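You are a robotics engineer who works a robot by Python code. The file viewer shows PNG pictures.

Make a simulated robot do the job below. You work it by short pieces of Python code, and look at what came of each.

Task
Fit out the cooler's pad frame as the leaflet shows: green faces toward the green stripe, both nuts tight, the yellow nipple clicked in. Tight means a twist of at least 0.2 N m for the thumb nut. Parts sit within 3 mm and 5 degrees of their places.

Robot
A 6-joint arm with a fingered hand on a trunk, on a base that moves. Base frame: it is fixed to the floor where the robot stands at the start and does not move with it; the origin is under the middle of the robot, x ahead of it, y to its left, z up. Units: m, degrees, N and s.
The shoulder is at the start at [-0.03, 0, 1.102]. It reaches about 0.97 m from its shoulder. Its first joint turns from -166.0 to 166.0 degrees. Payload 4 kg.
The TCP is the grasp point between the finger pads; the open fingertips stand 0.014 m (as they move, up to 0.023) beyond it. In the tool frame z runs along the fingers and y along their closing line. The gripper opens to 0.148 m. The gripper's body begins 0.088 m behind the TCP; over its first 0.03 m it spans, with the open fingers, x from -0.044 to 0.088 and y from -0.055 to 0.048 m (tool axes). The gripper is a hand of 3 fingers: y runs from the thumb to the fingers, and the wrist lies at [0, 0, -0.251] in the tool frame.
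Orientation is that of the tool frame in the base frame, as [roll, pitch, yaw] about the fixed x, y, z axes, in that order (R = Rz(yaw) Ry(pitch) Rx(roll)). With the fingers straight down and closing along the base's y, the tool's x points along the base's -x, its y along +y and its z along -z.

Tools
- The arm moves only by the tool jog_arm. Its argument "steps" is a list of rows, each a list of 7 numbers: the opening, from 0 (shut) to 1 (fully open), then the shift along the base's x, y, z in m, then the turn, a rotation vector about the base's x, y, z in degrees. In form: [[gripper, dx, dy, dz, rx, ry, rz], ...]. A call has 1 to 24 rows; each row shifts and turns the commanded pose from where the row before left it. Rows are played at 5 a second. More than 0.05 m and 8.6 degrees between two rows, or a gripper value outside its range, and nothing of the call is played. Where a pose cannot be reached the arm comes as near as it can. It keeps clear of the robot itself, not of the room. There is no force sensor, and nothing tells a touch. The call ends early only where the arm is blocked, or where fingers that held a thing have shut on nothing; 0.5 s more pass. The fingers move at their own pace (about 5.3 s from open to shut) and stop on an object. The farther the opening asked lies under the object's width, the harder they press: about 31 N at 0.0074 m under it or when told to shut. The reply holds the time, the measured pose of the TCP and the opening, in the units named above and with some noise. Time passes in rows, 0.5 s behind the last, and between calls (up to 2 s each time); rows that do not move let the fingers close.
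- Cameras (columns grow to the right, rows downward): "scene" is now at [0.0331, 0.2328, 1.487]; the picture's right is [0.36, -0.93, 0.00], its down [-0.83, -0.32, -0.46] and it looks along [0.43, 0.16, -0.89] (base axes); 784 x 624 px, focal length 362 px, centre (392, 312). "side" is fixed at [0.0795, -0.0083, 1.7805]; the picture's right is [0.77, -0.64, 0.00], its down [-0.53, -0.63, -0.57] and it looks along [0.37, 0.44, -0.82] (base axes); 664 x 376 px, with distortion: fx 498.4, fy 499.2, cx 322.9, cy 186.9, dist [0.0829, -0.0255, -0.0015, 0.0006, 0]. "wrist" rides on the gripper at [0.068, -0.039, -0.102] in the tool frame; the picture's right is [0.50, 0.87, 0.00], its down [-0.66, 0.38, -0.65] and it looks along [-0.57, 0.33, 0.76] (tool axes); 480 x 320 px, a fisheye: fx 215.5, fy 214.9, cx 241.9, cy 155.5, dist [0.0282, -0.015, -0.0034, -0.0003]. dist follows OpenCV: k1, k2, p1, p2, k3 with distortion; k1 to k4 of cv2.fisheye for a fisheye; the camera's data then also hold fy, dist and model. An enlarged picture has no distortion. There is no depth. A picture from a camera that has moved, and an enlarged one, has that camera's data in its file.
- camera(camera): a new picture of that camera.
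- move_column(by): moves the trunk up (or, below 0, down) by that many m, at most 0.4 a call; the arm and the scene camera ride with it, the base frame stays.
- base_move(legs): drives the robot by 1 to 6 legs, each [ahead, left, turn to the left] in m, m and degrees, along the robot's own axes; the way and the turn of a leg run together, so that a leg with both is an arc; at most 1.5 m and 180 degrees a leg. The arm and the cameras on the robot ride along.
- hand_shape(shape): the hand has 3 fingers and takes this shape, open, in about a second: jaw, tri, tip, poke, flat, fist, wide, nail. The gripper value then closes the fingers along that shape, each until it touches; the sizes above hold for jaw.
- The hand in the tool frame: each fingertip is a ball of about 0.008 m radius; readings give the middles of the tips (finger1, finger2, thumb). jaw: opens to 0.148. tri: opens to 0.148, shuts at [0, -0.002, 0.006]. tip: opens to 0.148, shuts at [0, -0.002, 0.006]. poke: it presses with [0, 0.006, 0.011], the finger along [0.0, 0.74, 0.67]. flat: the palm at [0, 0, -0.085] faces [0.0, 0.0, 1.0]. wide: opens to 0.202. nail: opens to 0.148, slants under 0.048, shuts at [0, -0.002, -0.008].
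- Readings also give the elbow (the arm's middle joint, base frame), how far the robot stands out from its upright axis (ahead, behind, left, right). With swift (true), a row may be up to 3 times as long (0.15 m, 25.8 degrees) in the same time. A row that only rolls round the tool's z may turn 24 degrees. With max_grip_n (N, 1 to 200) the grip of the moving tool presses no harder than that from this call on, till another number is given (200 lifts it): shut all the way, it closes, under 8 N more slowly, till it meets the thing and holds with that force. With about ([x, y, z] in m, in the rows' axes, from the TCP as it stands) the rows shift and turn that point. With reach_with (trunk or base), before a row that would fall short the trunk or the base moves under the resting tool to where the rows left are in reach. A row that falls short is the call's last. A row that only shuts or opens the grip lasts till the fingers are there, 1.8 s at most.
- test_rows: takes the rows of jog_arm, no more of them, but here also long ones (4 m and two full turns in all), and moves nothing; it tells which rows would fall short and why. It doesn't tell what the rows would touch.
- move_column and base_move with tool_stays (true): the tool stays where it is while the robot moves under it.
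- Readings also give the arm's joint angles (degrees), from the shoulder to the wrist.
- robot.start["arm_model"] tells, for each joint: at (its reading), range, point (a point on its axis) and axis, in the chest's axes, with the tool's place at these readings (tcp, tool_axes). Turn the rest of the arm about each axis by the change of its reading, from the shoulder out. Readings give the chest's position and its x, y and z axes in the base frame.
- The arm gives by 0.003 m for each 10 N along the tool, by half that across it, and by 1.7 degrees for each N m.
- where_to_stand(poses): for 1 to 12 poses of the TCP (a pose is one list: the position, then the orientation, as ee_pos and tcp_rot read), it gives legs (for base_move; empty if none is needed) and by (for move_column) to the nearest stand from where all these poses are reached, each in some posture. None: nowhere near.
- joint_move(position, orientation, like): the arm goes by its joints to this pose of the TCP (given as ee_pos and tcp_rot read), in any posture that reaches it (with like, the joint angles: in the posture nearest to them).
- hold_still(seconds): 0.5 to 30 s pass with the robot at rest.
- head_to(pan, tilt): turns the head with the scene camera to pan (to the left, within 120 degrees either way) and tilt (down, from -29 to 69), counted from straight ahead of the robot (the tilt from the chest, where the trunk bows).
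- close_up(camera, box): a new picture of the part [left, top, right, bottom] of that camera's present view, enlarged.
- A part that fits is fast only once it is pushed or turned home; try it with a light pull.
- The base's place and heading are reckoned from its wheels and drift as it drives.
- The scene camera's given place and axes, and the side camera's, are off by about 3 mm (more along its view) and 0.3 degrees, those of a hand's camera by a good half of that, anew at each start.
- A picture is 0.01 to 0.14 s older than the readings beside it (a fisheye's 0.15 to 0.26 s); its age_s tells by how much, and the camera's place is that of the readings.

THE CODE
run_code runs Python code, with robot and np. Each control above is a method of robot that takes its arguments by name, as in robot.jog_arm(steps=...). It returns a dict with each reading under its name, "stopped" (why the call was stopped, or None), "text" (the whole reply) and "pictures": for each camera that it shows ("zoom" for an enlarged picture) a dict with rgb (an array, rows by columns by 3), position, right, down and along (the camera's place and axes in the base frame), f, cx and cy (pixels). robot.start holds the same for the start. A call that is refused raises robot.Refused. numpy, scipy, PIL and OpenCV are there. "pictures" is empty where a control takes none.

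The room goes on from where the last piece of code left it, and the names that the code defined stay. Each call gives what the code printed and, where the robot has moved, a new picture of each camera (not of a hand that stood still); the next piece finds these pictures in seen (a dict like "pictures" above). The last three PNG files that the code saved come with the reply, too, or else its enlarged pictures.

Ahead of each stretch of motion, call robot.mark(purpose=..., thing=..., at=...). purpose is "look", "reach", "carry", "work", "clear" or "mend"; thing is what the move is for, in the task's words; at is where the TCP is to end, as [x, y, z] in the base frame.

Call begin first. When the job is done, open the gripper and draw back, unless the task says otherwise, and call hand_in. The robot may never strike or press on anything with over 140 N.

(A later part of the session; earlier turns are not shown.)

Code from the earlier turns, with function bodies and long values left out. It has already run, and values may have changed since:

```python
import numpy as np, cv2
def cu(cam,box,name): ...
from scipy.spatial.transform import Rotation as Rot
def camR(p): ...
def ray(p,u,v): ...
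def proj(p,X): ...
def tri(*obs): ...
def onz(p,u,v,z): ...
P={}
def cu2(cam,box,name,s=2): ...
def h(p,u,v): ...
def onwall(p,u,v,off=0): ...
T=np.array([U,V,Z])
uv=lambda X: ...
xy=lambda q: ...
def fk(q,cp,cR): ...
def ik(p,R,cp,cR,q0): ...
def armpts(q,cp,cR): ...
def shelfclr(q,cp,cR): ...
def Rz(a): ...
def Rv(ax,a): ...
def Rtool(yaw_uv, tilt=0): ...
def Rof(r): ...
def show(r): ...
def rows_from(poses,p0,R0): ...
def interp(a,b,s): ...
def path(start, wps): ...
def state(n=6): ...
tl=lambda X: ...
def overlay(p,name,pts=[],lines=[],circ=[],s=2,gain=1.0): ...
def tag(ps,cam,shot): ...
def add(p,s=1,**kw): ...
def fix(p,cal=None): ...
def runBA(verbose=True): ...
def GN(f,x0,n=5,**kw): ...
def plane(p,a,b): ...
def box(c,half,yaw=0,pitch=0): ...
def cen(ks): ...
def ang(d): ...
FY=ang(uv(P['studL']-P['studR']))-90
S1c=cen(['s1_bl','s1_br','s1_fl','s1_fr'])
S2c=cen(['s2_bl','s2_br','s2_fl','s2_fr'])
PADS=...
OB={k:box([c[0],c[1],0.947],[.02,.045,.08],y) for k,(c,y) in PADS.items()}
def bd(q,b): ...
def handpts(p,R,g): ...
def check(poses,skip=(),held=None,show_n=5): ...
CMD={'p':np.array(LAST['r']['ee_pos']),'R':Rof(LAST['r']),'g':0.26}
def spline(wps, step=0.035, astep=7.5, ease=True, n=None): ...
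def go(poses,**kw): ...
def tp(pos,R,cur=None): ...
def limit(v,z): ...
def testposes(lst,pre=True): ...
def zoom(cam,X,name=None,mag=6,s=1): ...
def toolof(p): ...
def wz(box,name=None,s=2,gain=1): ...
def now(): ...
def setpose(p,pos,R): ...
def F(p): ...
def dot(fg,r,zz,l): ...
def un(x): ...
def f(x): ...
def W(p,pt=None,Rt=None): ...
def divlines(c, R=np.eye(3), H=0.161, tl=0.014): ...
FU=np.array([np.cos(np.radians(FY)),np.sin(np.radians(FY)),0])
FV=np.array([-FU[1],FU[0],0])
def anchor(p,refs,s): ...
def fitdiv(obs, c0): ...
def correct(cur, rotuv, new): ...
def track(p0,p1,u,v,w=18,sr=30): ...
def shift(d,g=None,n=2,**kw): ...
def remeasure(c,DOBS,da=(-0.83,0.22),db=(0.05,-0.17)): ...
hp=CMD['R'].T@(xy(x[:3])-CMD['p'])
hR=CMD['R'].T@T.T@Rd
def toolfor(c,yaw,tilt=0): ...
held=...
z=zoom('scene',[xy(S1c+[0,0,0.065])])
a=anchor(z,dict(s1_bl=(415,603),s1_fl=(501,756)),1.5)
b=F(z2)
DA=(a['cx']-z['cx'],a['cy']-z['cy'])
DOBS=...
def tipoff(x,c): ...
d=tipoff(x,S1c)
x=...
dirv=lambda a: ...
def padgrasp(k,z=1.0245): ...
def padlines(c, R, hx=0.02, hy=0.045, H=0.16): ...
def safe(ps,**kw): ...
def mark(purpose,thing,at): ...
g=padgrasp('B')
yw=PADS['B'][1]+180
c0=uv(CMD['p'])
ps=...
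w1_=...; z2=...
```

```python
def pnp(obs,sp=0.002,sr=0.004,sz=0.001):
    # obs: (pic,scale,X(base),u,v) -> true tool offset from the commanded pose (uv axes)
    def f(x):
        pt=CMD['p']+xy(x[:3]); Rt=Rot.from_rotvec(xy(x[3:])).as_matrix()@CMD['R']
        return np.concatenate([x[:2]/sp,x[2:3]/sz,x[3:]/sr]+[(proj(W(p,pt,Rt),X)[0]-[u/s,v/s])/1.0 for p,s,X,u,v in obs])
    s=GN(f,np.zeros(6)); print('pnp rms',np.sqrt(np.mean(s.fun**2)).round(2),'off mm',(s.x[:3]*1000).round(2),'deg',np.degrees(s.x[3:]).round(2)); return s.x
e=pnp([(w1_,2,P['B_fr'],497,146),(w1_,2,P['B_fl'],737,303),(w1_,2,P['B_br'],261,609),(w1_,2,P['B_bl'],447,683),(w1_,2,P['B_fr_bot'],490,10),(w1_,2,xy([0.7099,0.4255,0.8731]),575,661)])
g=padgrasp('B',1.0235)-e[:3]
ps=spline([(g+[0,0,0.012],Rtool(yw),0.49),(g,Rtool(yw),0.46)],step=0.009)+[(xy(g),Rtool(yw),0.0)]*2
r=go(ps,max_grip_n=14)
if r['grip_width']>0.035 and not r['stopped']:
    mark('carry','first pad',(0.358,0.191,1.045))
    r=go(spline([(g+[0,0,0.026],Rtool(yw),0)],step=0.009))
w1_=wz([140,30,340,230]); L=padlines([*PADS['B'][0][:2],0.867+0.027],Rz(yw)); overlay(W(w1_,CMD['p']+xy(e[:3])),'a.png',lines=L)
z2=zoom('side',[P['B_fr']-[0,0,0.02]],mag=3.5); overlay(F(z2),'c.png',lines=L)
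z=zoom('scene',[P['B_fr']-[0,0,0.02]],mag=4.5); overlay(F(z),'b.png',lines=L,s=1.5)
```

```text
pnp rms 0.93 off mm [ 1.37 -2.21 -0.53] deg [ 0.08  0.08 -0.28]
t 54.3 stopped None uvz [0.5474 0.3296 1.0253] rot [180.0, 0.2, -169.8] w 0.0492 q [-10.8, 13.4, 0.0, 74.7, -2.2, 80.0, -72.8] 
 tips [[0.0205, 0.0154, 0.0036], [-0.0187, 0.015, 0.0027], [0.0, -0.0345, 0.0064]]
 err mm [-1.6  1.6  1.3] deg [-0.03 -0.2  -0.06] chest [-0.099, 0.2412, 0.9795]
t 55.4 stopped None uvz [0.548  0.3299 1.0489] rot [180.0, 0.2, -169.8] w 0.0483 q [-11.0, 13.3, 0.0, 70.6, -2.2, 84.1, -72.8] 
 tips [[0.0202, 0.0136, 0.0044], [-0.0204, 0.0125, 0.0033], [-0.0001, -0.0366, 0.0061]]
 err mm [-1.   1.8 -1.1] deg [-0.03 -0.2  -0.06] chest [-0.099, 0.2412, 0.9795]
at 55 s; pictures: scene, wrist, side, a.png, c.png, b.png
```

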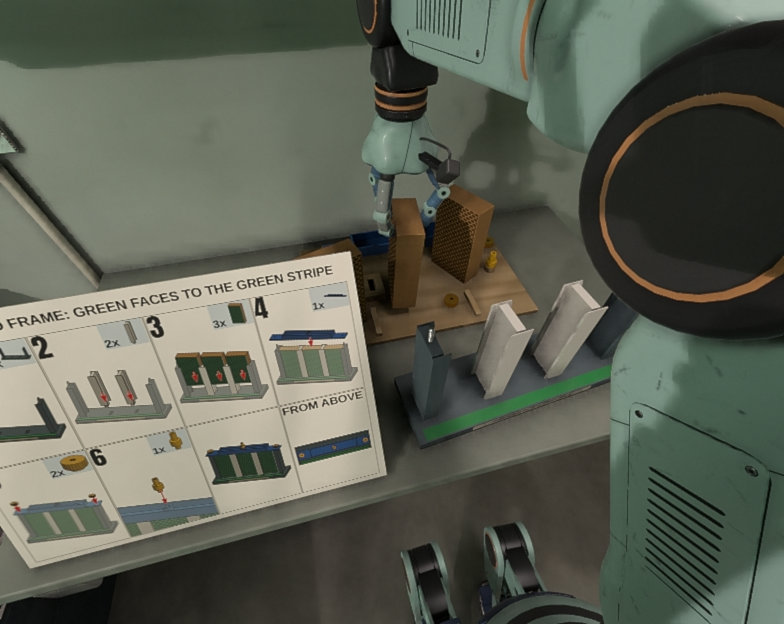

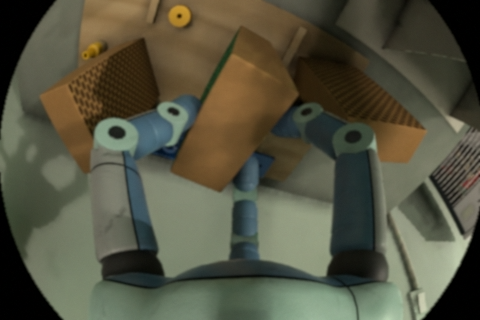

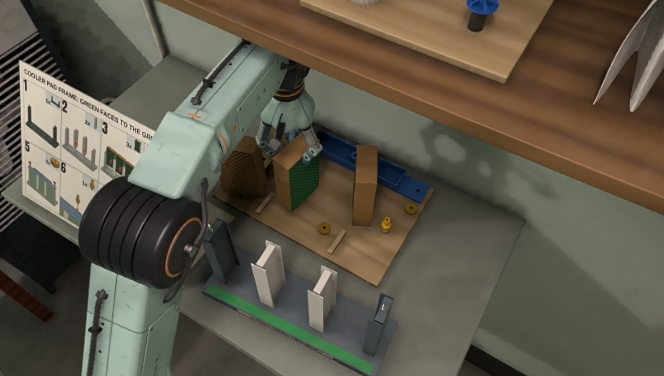

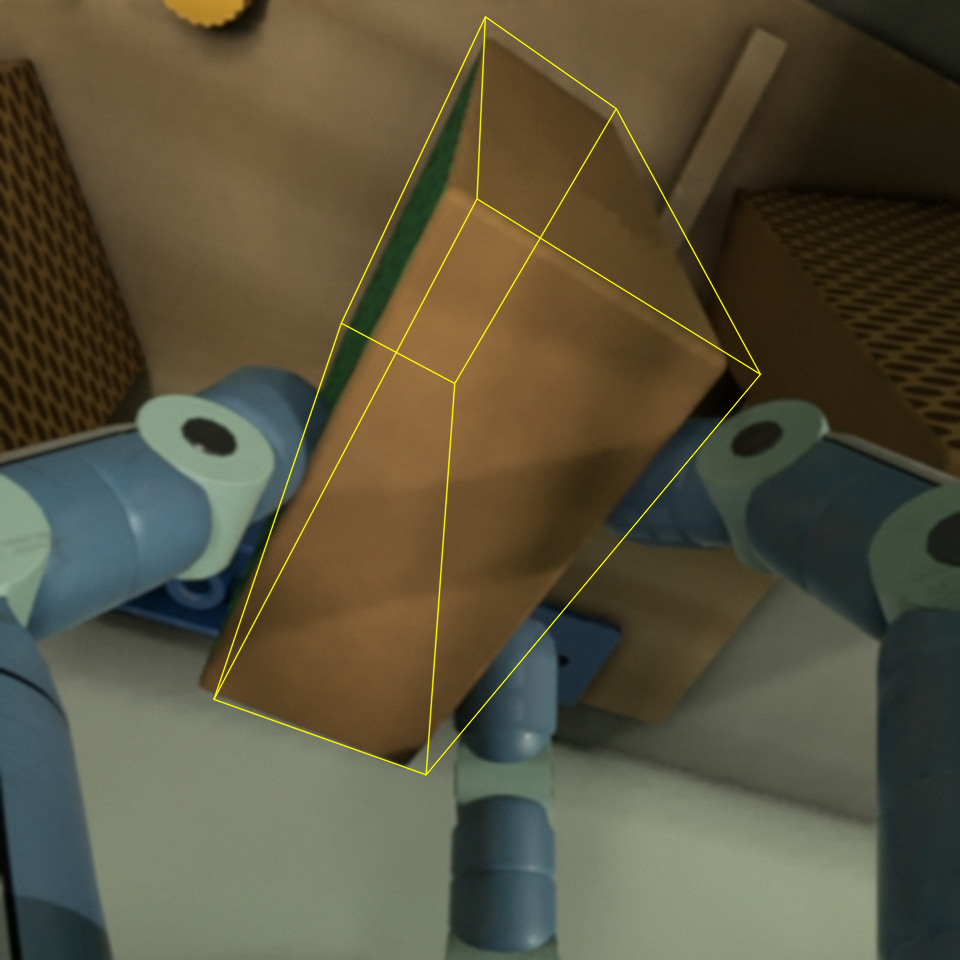

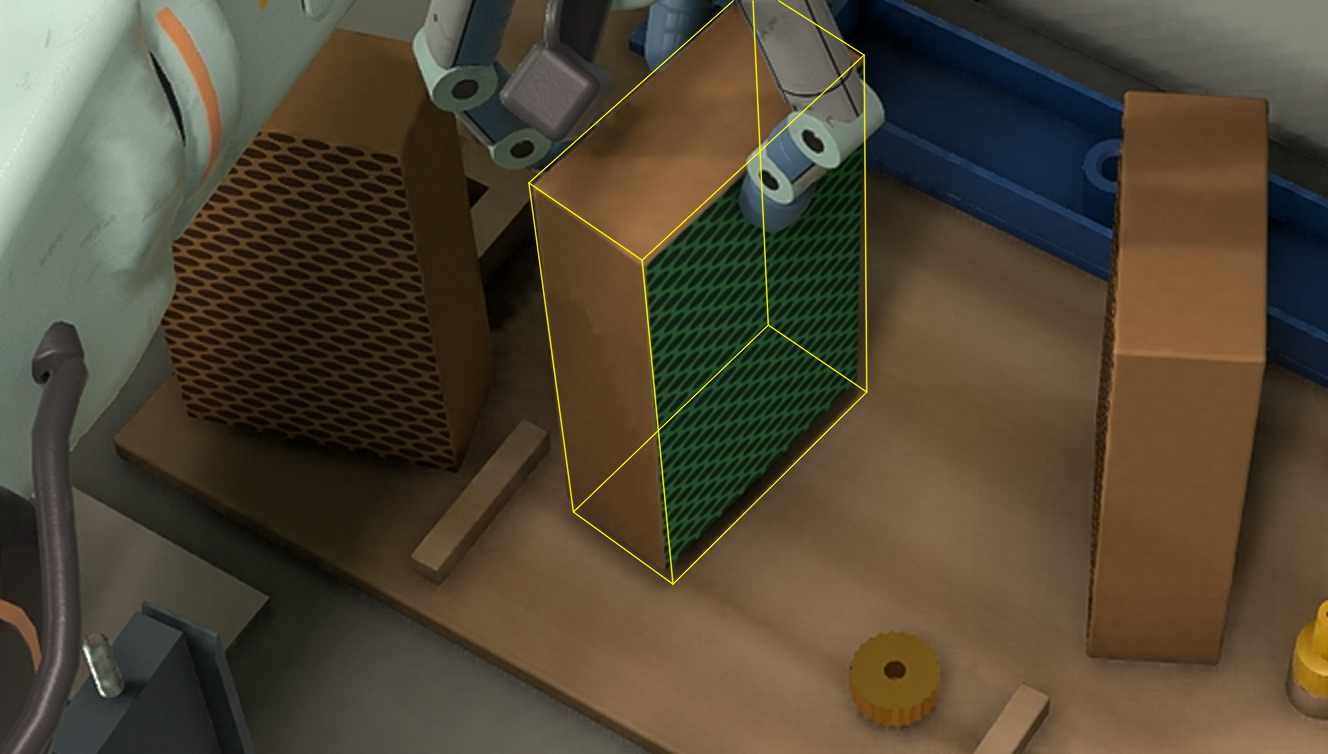

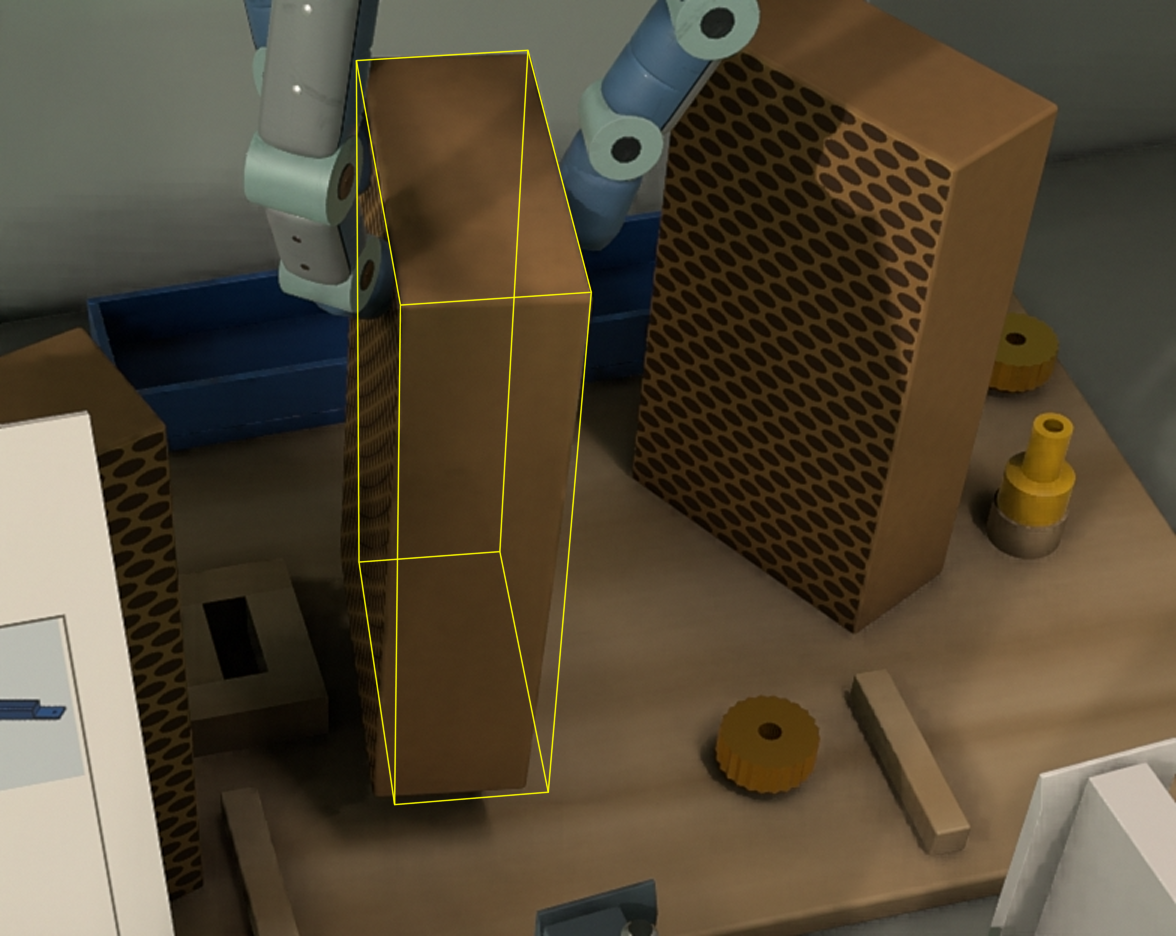

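```python
PD=[0.02,0.045,0.16]
def fitpad(obs,c0,yaw0,free=False):
    # obs: (pic,scale,(ix,iy,iz),u,v); x from green face to brown face, y to the left, z up
    def f(x):
        R=Rot.from_rotvec(x[3:6]).as_matrix()@Rz(yaw0); res=[(x[6:]-PD)/(0.0004 if free else 0.00002)]
        for p,s,m,u,v in obs: res.append((proj(p,xy(x[:3]+R@(np.array(m)*x[6:])))[0]-[u/s,v/s])/1.0)
        return np.concatenate(res)
    s=GN(f,np.r_[c0,0,0,0,PD]); print('rms',np.sqrt(np.mean(s.fun**2)).round(2),'off mm',((s.x[:3]-c0)*1000).round(2),'rot',np.degrees(s.x[3:6]).round(2),s.x[6:]); return s.x
a=F(z); b=F(z2)
x=fitpad([(a,1.5,(1,1,1),400,306),(a,1.5,(-1,1,1),590,294),(a,1.5,(-1,-1,1),527,53),(a,1.5,(1,-1,1),357,62),(a,1.5,(1,1,0),375,797),(a,1.5,(-1,1,0),527,788),(b,2,(-1,1,1),643,261),(b,2,(1,1,1),531,185),(b,2,(-1,1,0),666,569)],np.r_[PADS['B'][0][:2],0.867],yw)
def sethold(x,yaw0):
    global hp,hR,held
    hp=CMD['R'].T@(xy(x[:3])-CMD['p']); hR=CMD['R'].T@T.T@Rot.from_rotvec(x[3:6]).as_matrix()@Rz(yaw0)
    held=[hp+hR@np.array([sx*0.02,sy*0.045,zz]) for sx in(-1,1) for sy in(-1,-.5,0,.5,1) for zz in(0,0.04,0.08,0.12,0.16)]
sethold(x,yw)
PLin=cen(['pL_br','pL_fr']); PRin=cen(['pR_bl','pR_fl'])
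BAY={'M':(S1c+S2c)/2,'L':(PLin+S1c+0.006*FV)/2,'R':(PRin+S2c-0.006*FV)/2}
for k in BAY: BAY[k][2]=1.0393
print(BAY)
by=BAY['M']
ps=spline([(*toolfor((0.515,0.308,0.897),76),0,0.025),(*toolfor((0.475,0.262,0.90),40,5),0),(*toolfor((0.455,0.215,0.905),12,10),0),(*toolfor((0.435,0.2,0.97),FY,10),0),(*toolfor((0.415,0.195,1.048),FY,9),0),(*toolfor((0.385,0.192,1.06),FY,5),0,0.025),(*toolfor(by+[0.002,0,0.014],FY),0,0.025),(*toolfor(by+[0,0,0.007],FY),0,0.007)],astep=8)
ok=safe(ps,skip=['B'],held=held,show_n=7)
```

```text
rms 1.15 off mm [ 3.74  4.47 26.32] rot [ 1.64 -1.02  0.03] [0.02  0.045 0.16 ]
{'M': array([0.349 , 0.1907, 1.0393]), 'L': array([0.3397, 0.2947, 1.0393]), 'R': array([0.3584, 0.0868, 1.0393])}
clear [('e2*', (0.0068, 17)), ('e1*', (0.0068, 17)), ('shelf', (0.0161, 12)), ('nut1*', (0.0164, 3)), ('hold2*', (0.0198, 0)), ('tray*', (0.027, 0)), ('e1', (0.0405, 9))]
q [-11. -13.  73.  -4.  70. -71.] [ 13.  12. 100.   4. 104. -17.] end [ 13. -13.  80.   3. 103. -19.]
18 every row is in reach
max step 0.0416 7.82
at 55 s; pictures: scene, wrist, side
```

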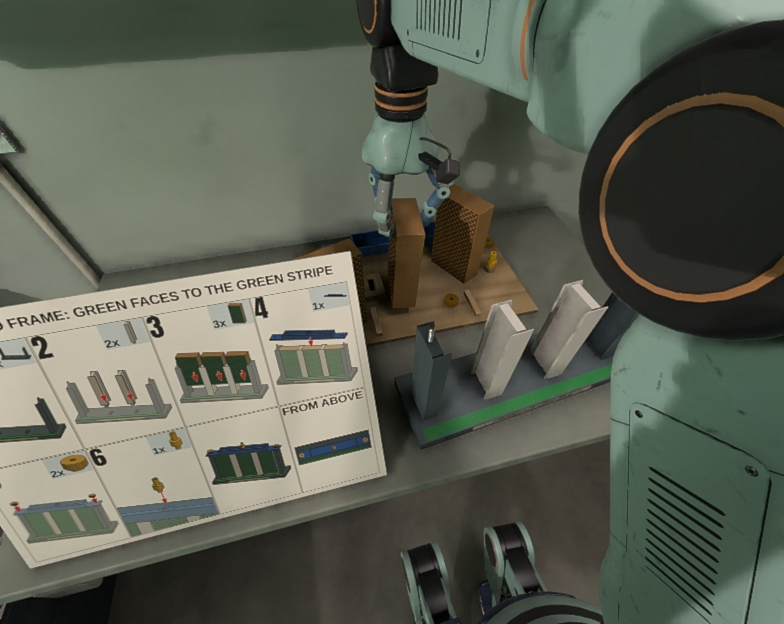

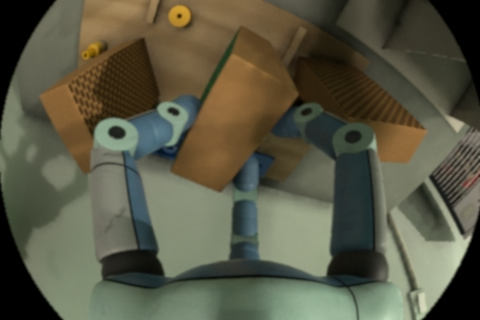

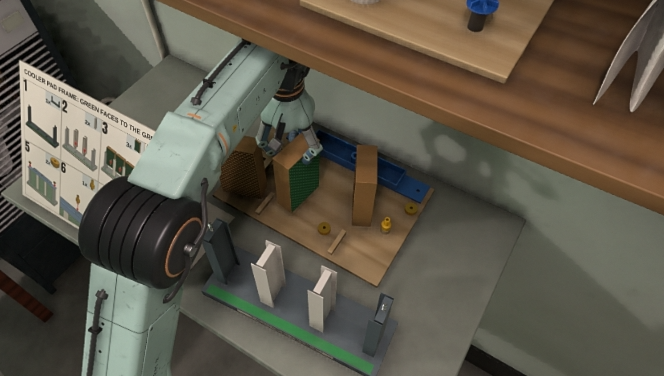

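```python
ps=spline([(*toolfor((0.515,0.308,0.897),76),0,0.025),(*toolfor((0.478,0.262,0.90),40,6),0),(*toolfor((0.455,0.215,0.905),12,13),0),(*toolfor((0.437,0.2,0.97),FY,13),0),(*toolfor((0.415,0.195,1.05),FY,11),0),(*toolfor((0.385,0.192,1.062),FY,6),0,0.025),(*toolfor(by+[0.002,0,0.014],FY),0,0.025),(*toolfor(by+[0,0,0.007],FY),0,0.007)],astep=8)
def lookbay(by,dz=0.0):
    global z,z2,w1_
    z=zoom('scene',[xy(by+[0,0,0.04+dz])],mag=3.6); z2=zoom('side',[xy(by+[0,0,0.045+dz])],mag=4.2)
    overlay(z,'a.png',s=1.5,gain=1.5); overlay(z2,'b.png',gain=1.5); w1_=wz([185,5,305,125],'c.png',gain=1.4,s=1.5)
if safe(ps,skip=['B'],held=held,show_n=7):
    r=go(ps); del OB['B']; lookbay(by)
```

```text
clear [('e2*', (0.0068, 17)), ('e1*', (0.0068, 17)), ('nut1*', (0.0166, 3)), ('shelf', (0.0168, 2)), ('hold2*', (0.0198, 0)), ('tray*', (0.027, 0)), ('e1', (0.0333, 9))]
q [-11. -16.  73.  -4.  66. -71.] [ 13.  12. 104.   5. 104. -18.] end [ 13. -13.  80.   3. 103. -19.]
18 every row is in reach
max step 0.0413 7.81
t 59.5 stopped None uvz [0.3575 0.1962 1.2021] rot [-178.0, -0.5, 113.3] w 0.0491 q [12.0, -13.0, 0.0, 80.4, 2.4, 103.0, -18.1] 
 tips [[0.0216, 0.013, 0.0042], [-0.0204, 0.0125, 0.0033], [-0.0001, -0.0366, 0.0061]]
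 err mm [-2.1  1.9 -0.7] deg [-0.3   0.21 -0.02] chest [-0.0989, 0.2413, 0.9796]
at 59 s; pictures: scene, wrist, side, a.png, b.png, c.png
```

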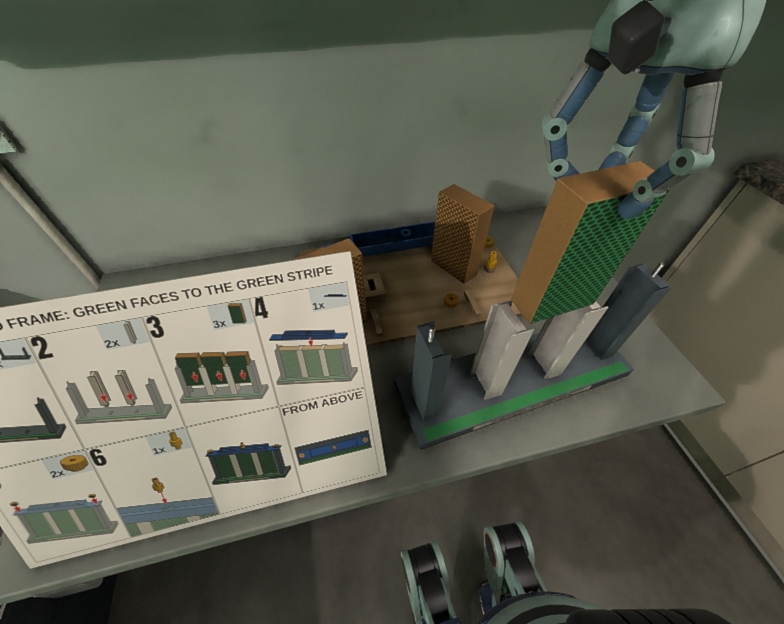

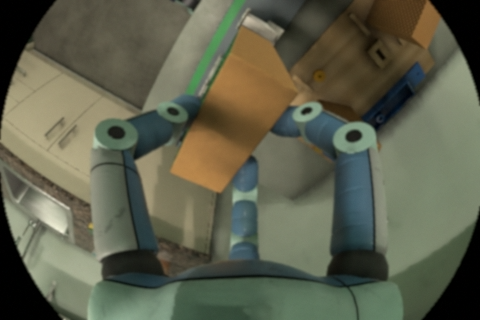

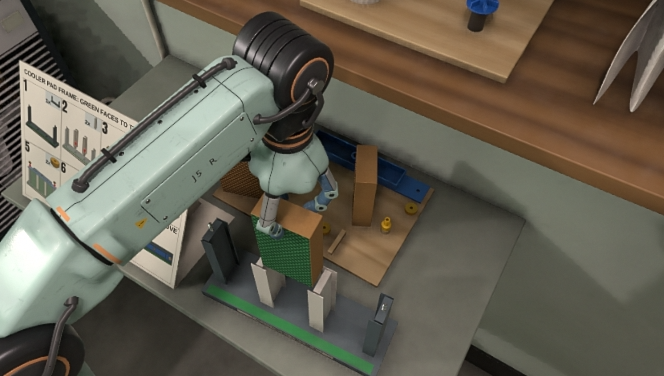

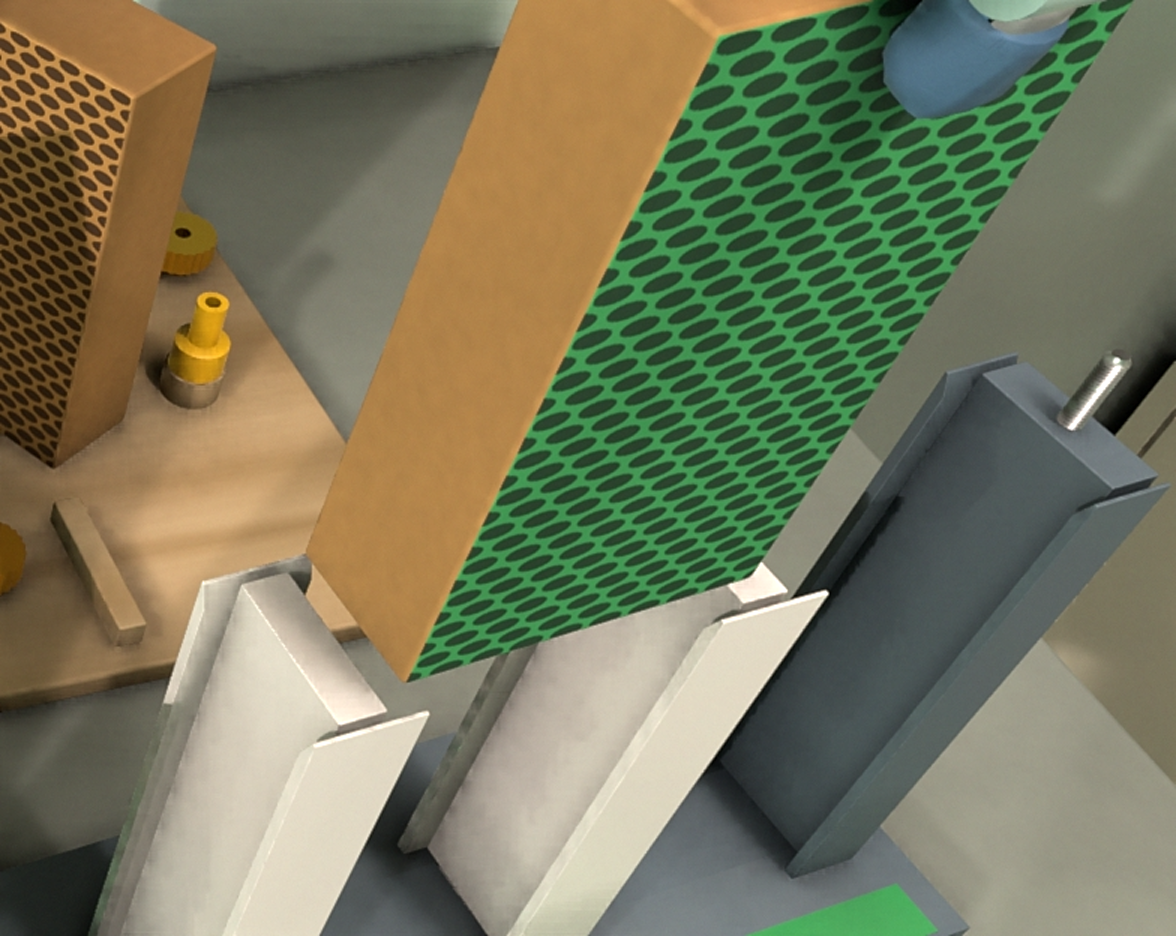

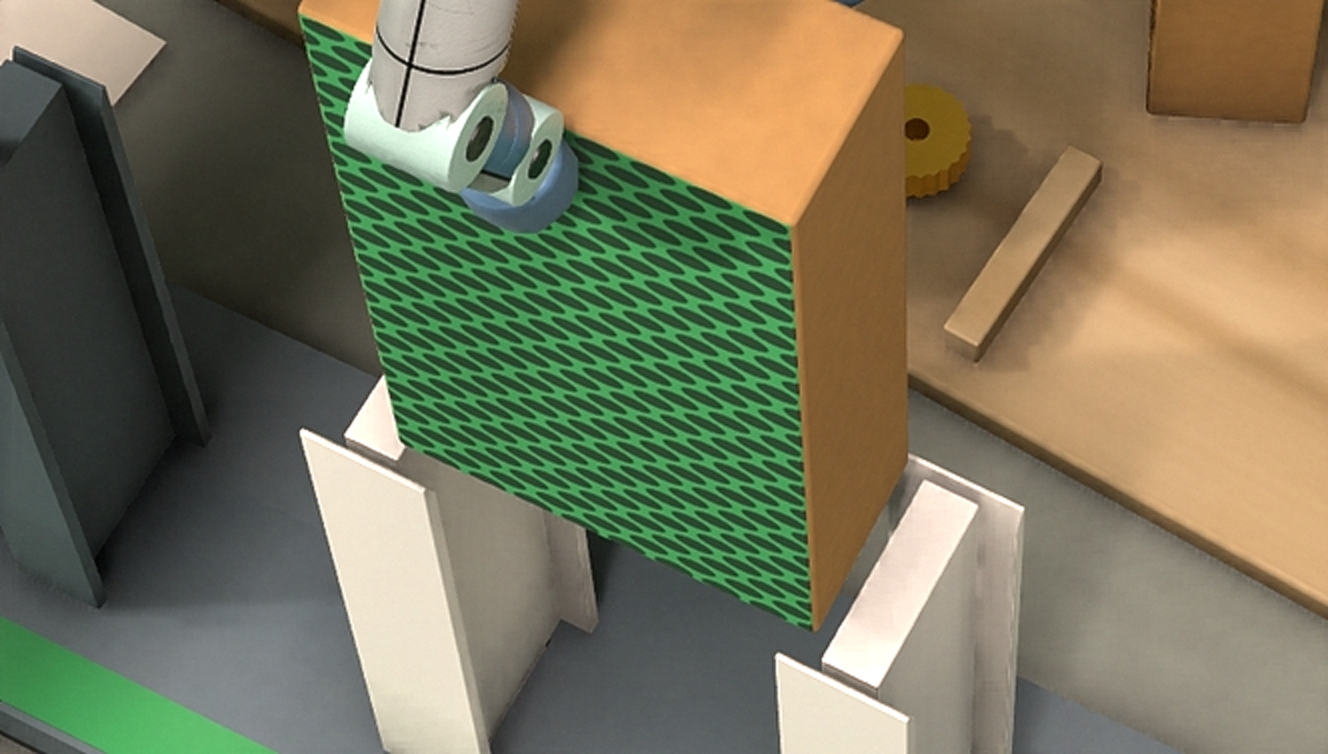

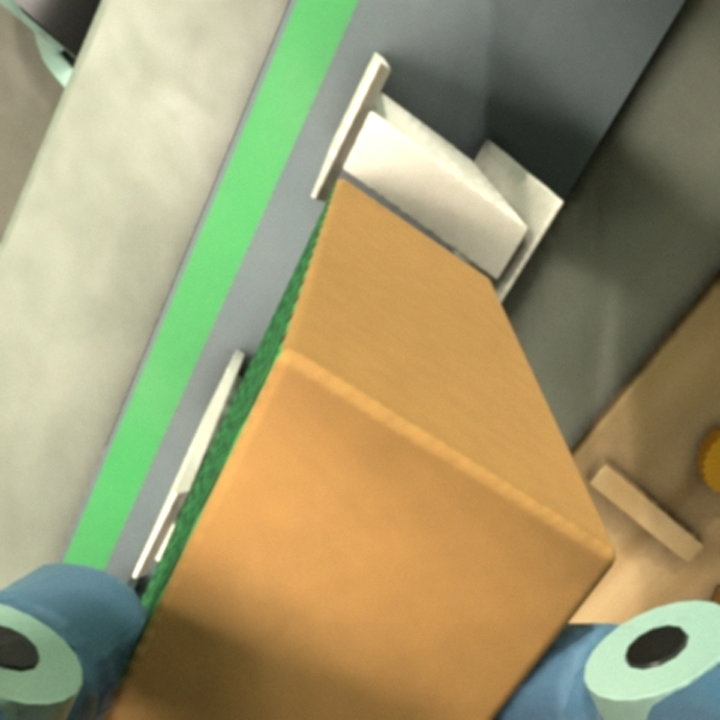

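```python
a=F(z); b=F(z2)
x=fitpad([(a,1.5,(-1,1,0),406,683),(a,1.5,(1,1,0),306,555),(a,1.5,(-1,-1,0),754,576),(a,1.5,(-1,1,1),717,33),(b,2,(-1,1,0),399,446),(b,2,(-1,-1,0),817,634),(b,2,(1,-1,0),909,462),(b,2,(-1,1,1),298,11),(b,2,(-1,-1,1),796,225),(b,2,(1,-1,1),904,31)],by,FY,free=True)
for o in [((386,710),(397,461)),((338,726),(346,437)),((745,602),(823,660)),((788,590),(877,686))]:
    X,e_=tri((a,o[0][0]/1.5,o[0][1]/1.5),(b,o[1][0]/2,o[1][1]/2)); d=uv(X)-by; print((np.array([d@FU,d@FV,d[2]])*1000).round(2),round(e_*1000,2))
```

```text
rms 0.74 off mm [-1.12  0.32  7.39] rot [-0.14 -0.42  0.56] [0.0195 0.0449 0.1592]
[-20.99  46.81  -1.23] 0.2
[-20.88  58.47  -1.83] 0.08
[-21.12 -45.93  -0.77] 0.04
[-21.34 -57.38  -0.66] 0.03
at 59 s; pictures: none, as the robot has not moved
```

```python
c0=uv(CMD['p']); R_=Rz(-0.4)@CMD['R']
r=go(spline([(c0+[0.001,0.0001,-0.004],R_,0),(c0+[0.001,0.0001,-0.018],R_,0)],step=0.004)); lookbay(by)
```

```text
t 60.9 stopped None uvz [0.3585 0.1939 1.184 ] rot [-178.0, -0.5, 113.3] w 0.0491 q [12.1, -13.5, 0.0, 83.8, 2.4, 100.1, -18.3] 
 tips [[0.0216, 0.013, 0.0042], [-0.0204, 0.0125, 0.0033], [-0.0001, -0.0366, 0.0061]]
 err mm [-2.1 -0.5 -0.8] deg [-0.3   0.21  0.38] chest [-0.099, 0.2412, 0.9795]
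at 61 s; pictures: scene, wrist, side, a.png, b.png, c.png
```

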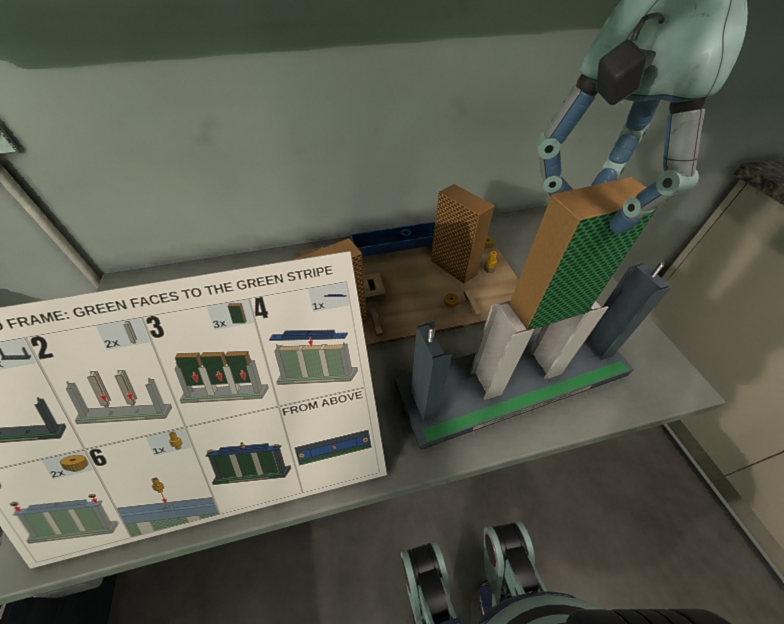

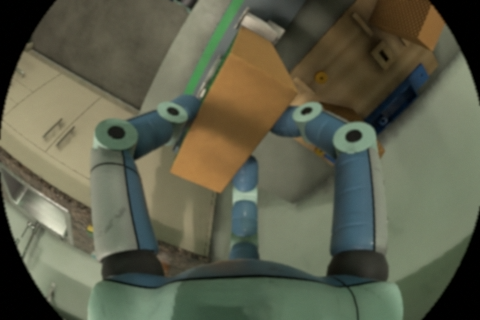

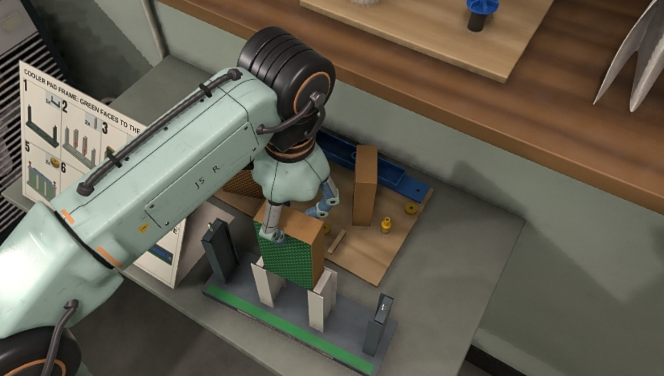

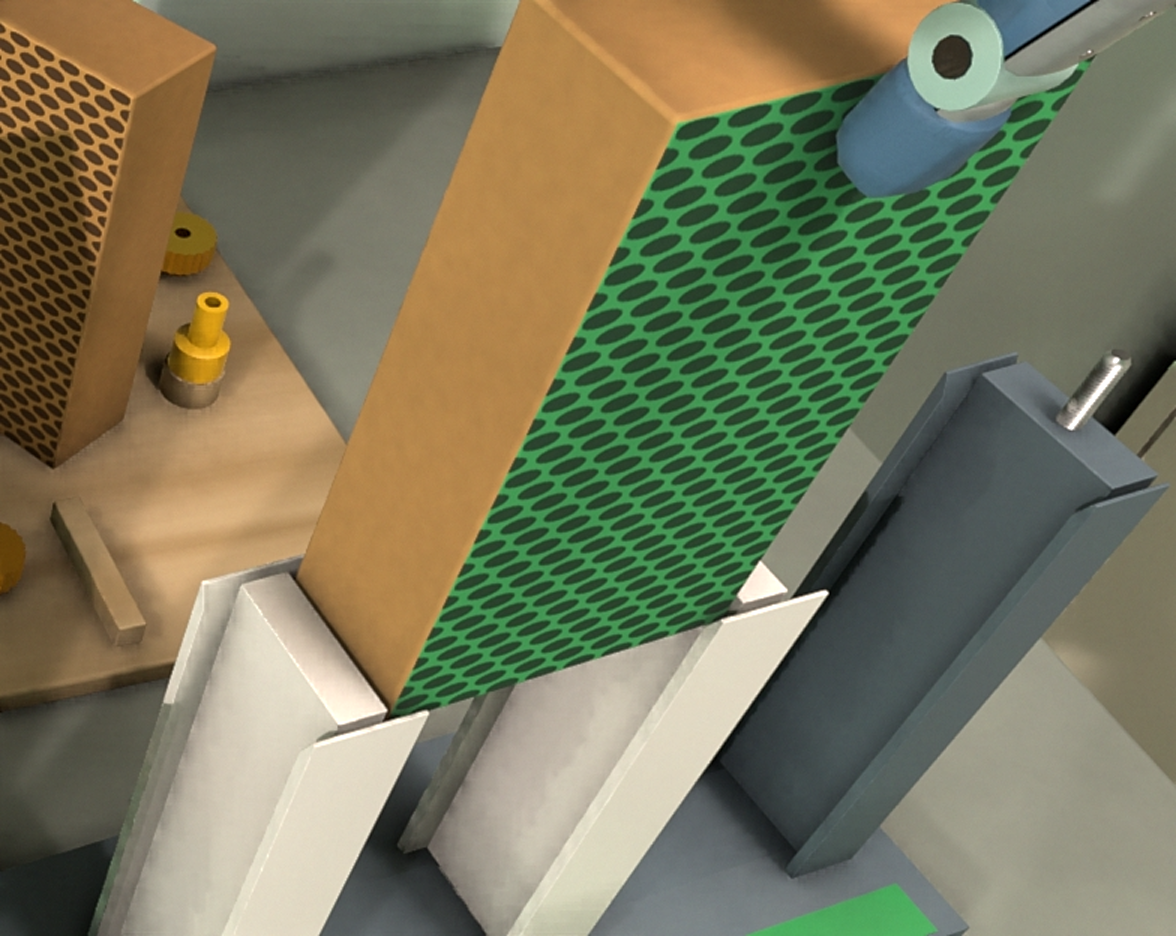

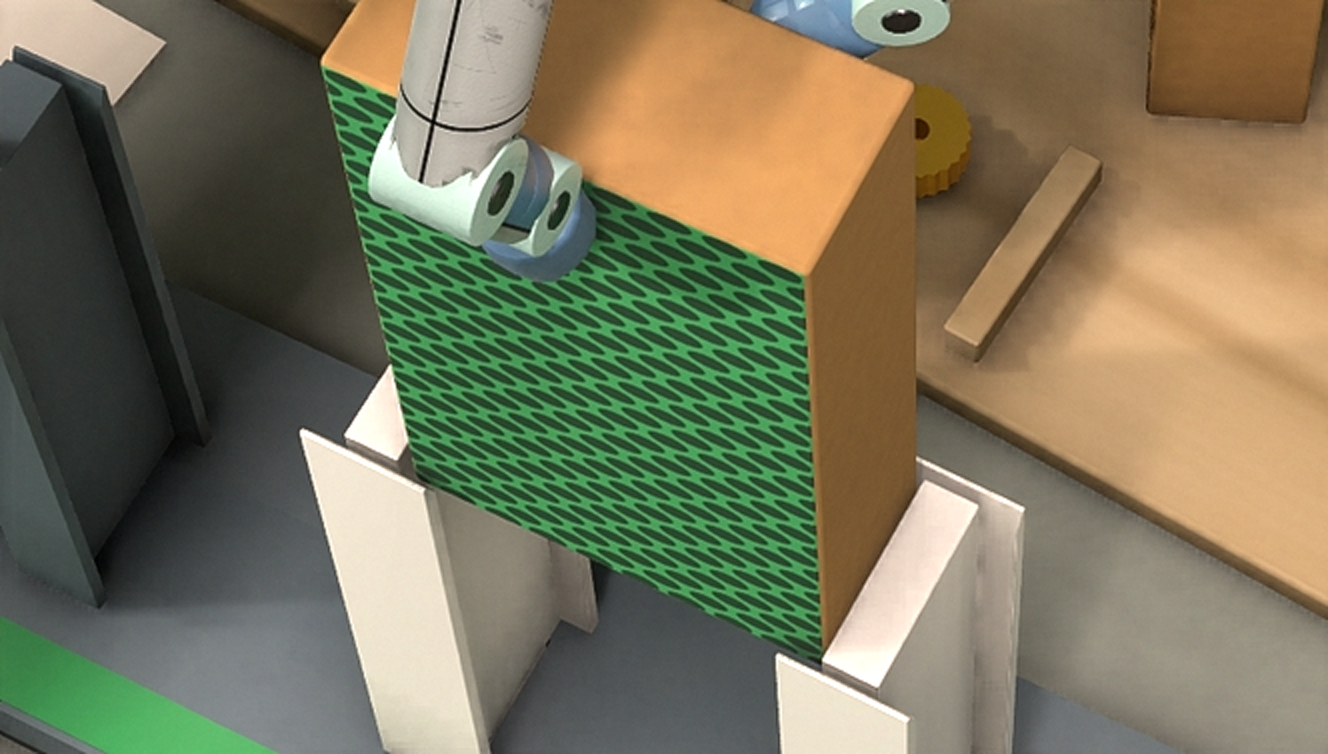

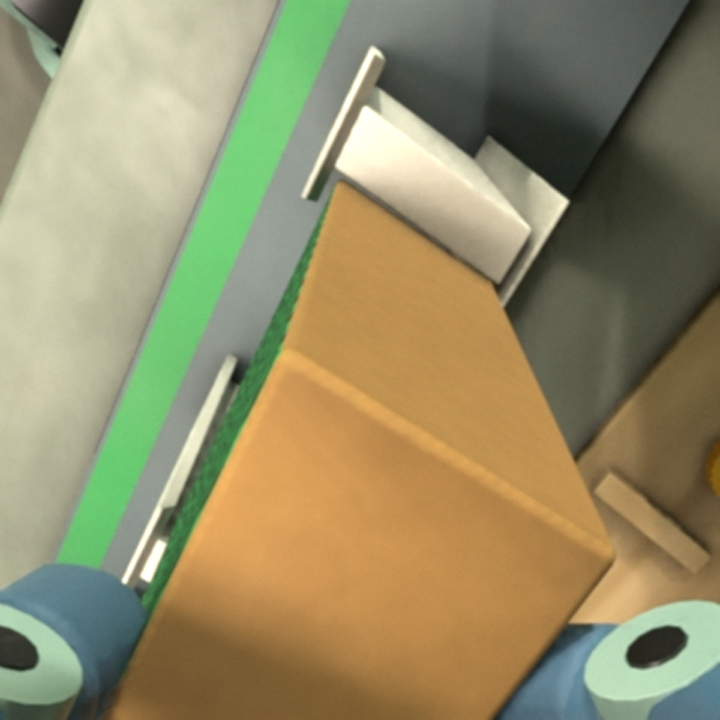

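```python
c0=uv(CMD['p']); ps=spline([(c0+[0.0005,0,-0.14],CMD['R'],0,0.016),(c0+[0.0005,0,-0.1505],CMD['R'],0,0.006)])
if safe(ps): r=go(ps)
z=zoom('scene',[xy(by+[0,0,-0.05])],mag=4.5); z2=zoom('side',[xy(by+[0,0,-0.06])],mag=4.2)
L=padlines([by[0],by[1],0.8781],Rz(FY))
overlay(F(z),'a.png',s=1.5,gain=1.5,lines=L[:2]); overlay(F(z2),'b.png',gain=1.5,lines=L[:2]); w1_=wz([140,20,340,220],'c.png',gain=1.4,s=1.5)
```

```text
clear [('e1', (0.0015, 11)), ('e2', (0.0054, 11)), ('shelf', (0.0313, 0)), ('postL', (0.0916, 11)), ('postR', (0.0944, 11))]
q [ 11. -15.  86.   3.  75. -18.] [ 12. -14. 109.   3.  98. -18.] end [ 11. -14. 109.   3.  75. -18.]
12 every row is in reach
max step 0.0214 0.0
t 63.8 stopped None uvz [0.3623 0.1947 1.0337] rot [-177.9, -0.5, 113.2] w 0.0492 q [10.4, -13.8, 0.0, 109.3, 2.1, 75.0, -17.6] 
 tips [[0.0216, 0.013, 0.0042], [-0.0204, 0.0125, 0.0033], [-0.0001, -0.0366, 0.0061]]
 err mm [ 1.1  0.2 -0.6] deg [-0.31  0.31  0.28] chest [-0.0991, 0.2412, 0.9795]
at 64 s; pictures: scene, wrist, side, a.png, b.png, c.png
```

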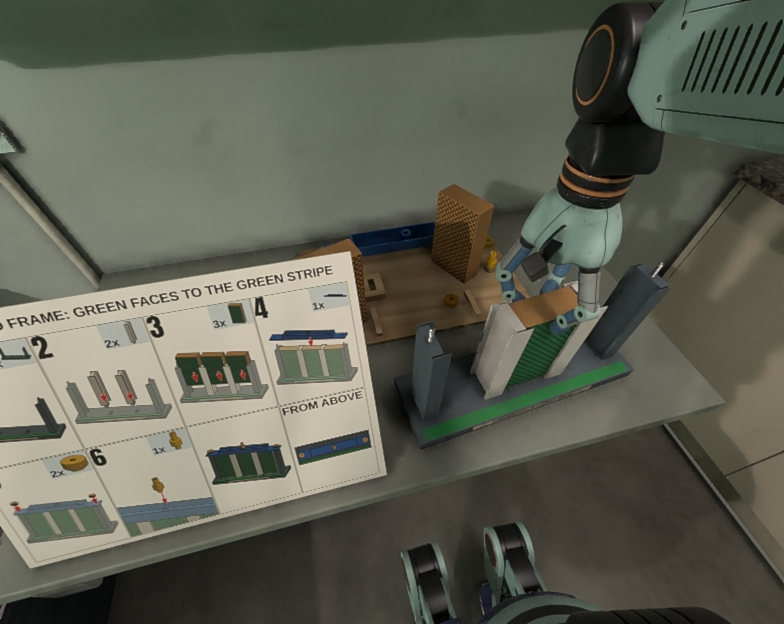

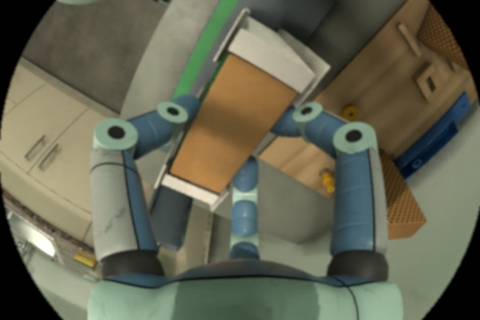

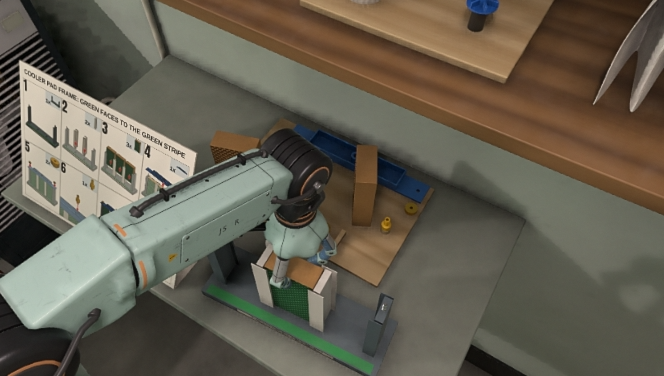

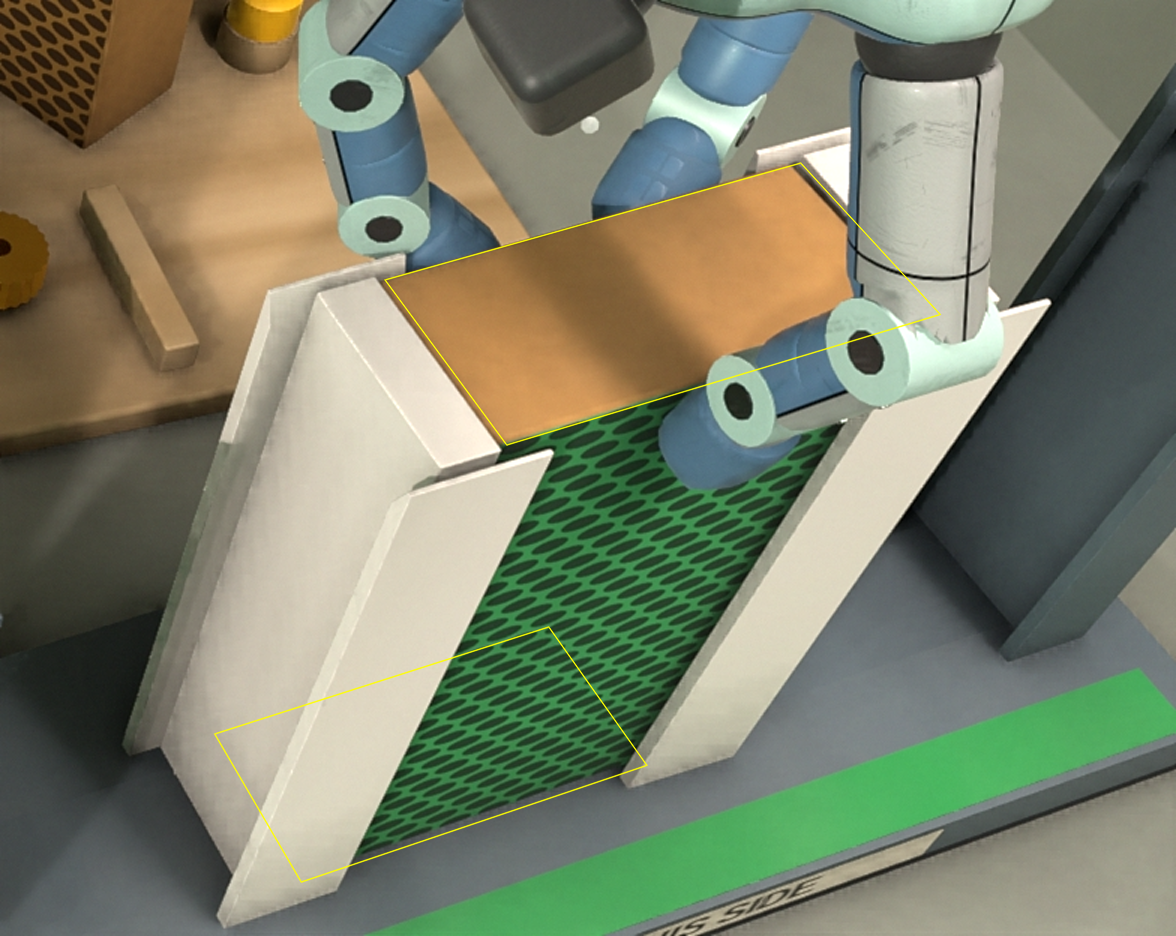

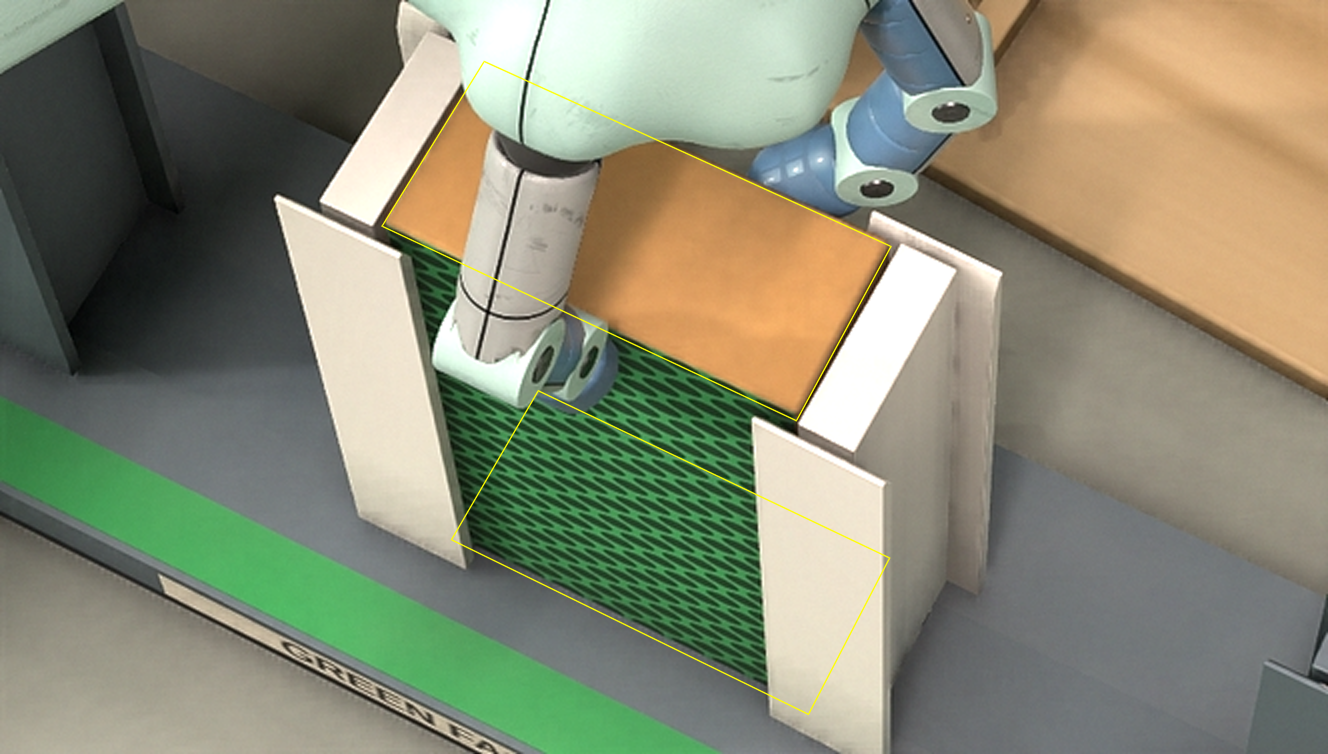

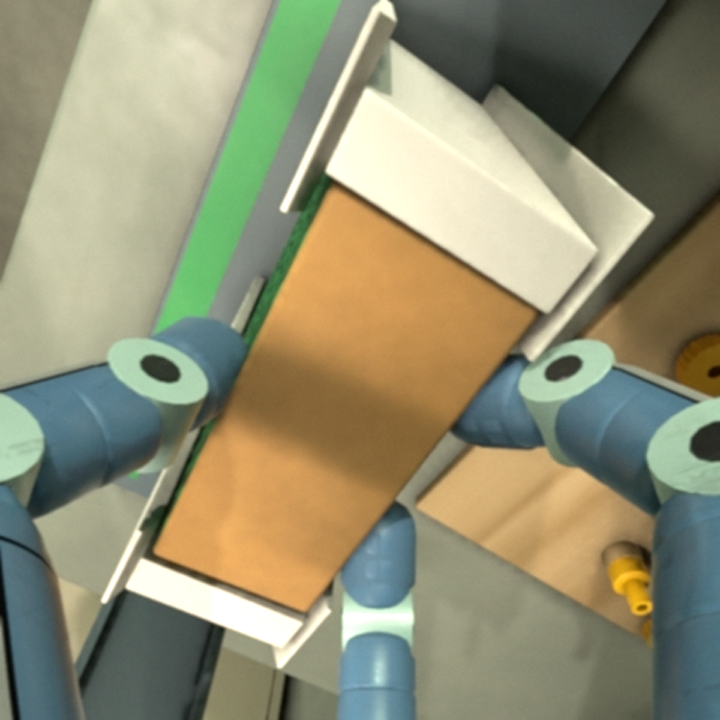

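```python
OB['pM']=box([by[0],by[1],0.958],[.02,.045,.08],FY)
c0=uv(CMD['p']); g=padgrasp('C'); yw=PADS['C'][1]+180
mark('clear','first pad',[c0[0],c0[1],1.06])
q_=CMD['p']+xy([0,-0.0005,-0.0007])
r=go([(q_,CMD['R'],0.41),(q_,CMD['R'],0.41)]); c0=uv(CMD['p'])
ps=spline([((c0[0],c0[1],1.058),CMD['R'],0.43,0.015),((0.39,0.196,1.064),Rtool(22),0.49,0.03),((0.585,0.203,1.056),Rtool(yw-8),0.49),((g[0],g[1],1.046),Rtool(yw),0.49,0.02)],step=0.04,astep=8.3)
if safe(ps):
    mark('reach','second pad',g)
    r=go(ps); now()
    w1_=wz([140,25,340,225]); L=padlines([*PADS['C'][0][:2],0.867],Rz(yw)); overlay(W(w1_),'a.png',lines=L)
    z2=zoom('side',[xy(S1c/2+S2c/2+[0,0,0.1])],mag=4.2); overlay(F(z2),'c.png',lines=divlines(S2c+[0,0,0.161],Rz(FY))[:5]+divlines(S1c+[0,0,0.161],Rz(FY))[:5]+padlines([by[0],by[1],0.8781],Rz(FY))[:2])
```

```text
t 65.0 stopped None uvz [0.361  0.194  1.0317] rot [-178.0, -0.4, 113.3] w 0.0605 q [10.6, -13.9, 0.0, 109.6, 2.1, 74.7, -17.9] 
 tips [[0.0322, 0.0184, 0.005], [-0.0317, 0.0191, 0.0048], [0.0, -0.0384, 0.0057]]
 err mm [-0.1  0.1 -1.9] deg [-0.4   0.21  0.38] chest [-0.0991, 0.2412, 0.9795]
clear [('pM', (-0.001, 0)), ('e1', (-0.0002, 0)), ('e2', (0.0009, 0)), ('C', (0.0084, 16)), ('shelf', (0.0108, 10))]
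q [   4.  -15.   54.    1.   77. -124.] [ 11.  24. 108.   3.  91. -18.] end [   4.   24.   54.    1.   91. -124.]
17 every row is in reach
max step 0.0187 7.94
t 69.1 stopped None uvz [0.6004 0.2047 1.0442] rot [-179.8, -0.2, -133.8] w 0.0722 q [4.0, 23.4, 0.0, 54.7, 0.7, 90.1, -123.6] 
 tips [[0.0386, 0.0222, 0.0056], [-0.037, 0.0225, 0.0053], [-0.0005, -0.0438, 0.006]]
 err mm [-2.1  0.8 -1.8] deg [-0.27  0.08  0.22] chest [-0.099, 0.2412, 0.9795]
cam-tool [0.6006 0.2029 1.045 ] [-0.18  0.16  0.24] cmd [0.6025 0.2039 1.046 ]
at 69 s; pictures: scene, wrist, side, a.png, c.png
```

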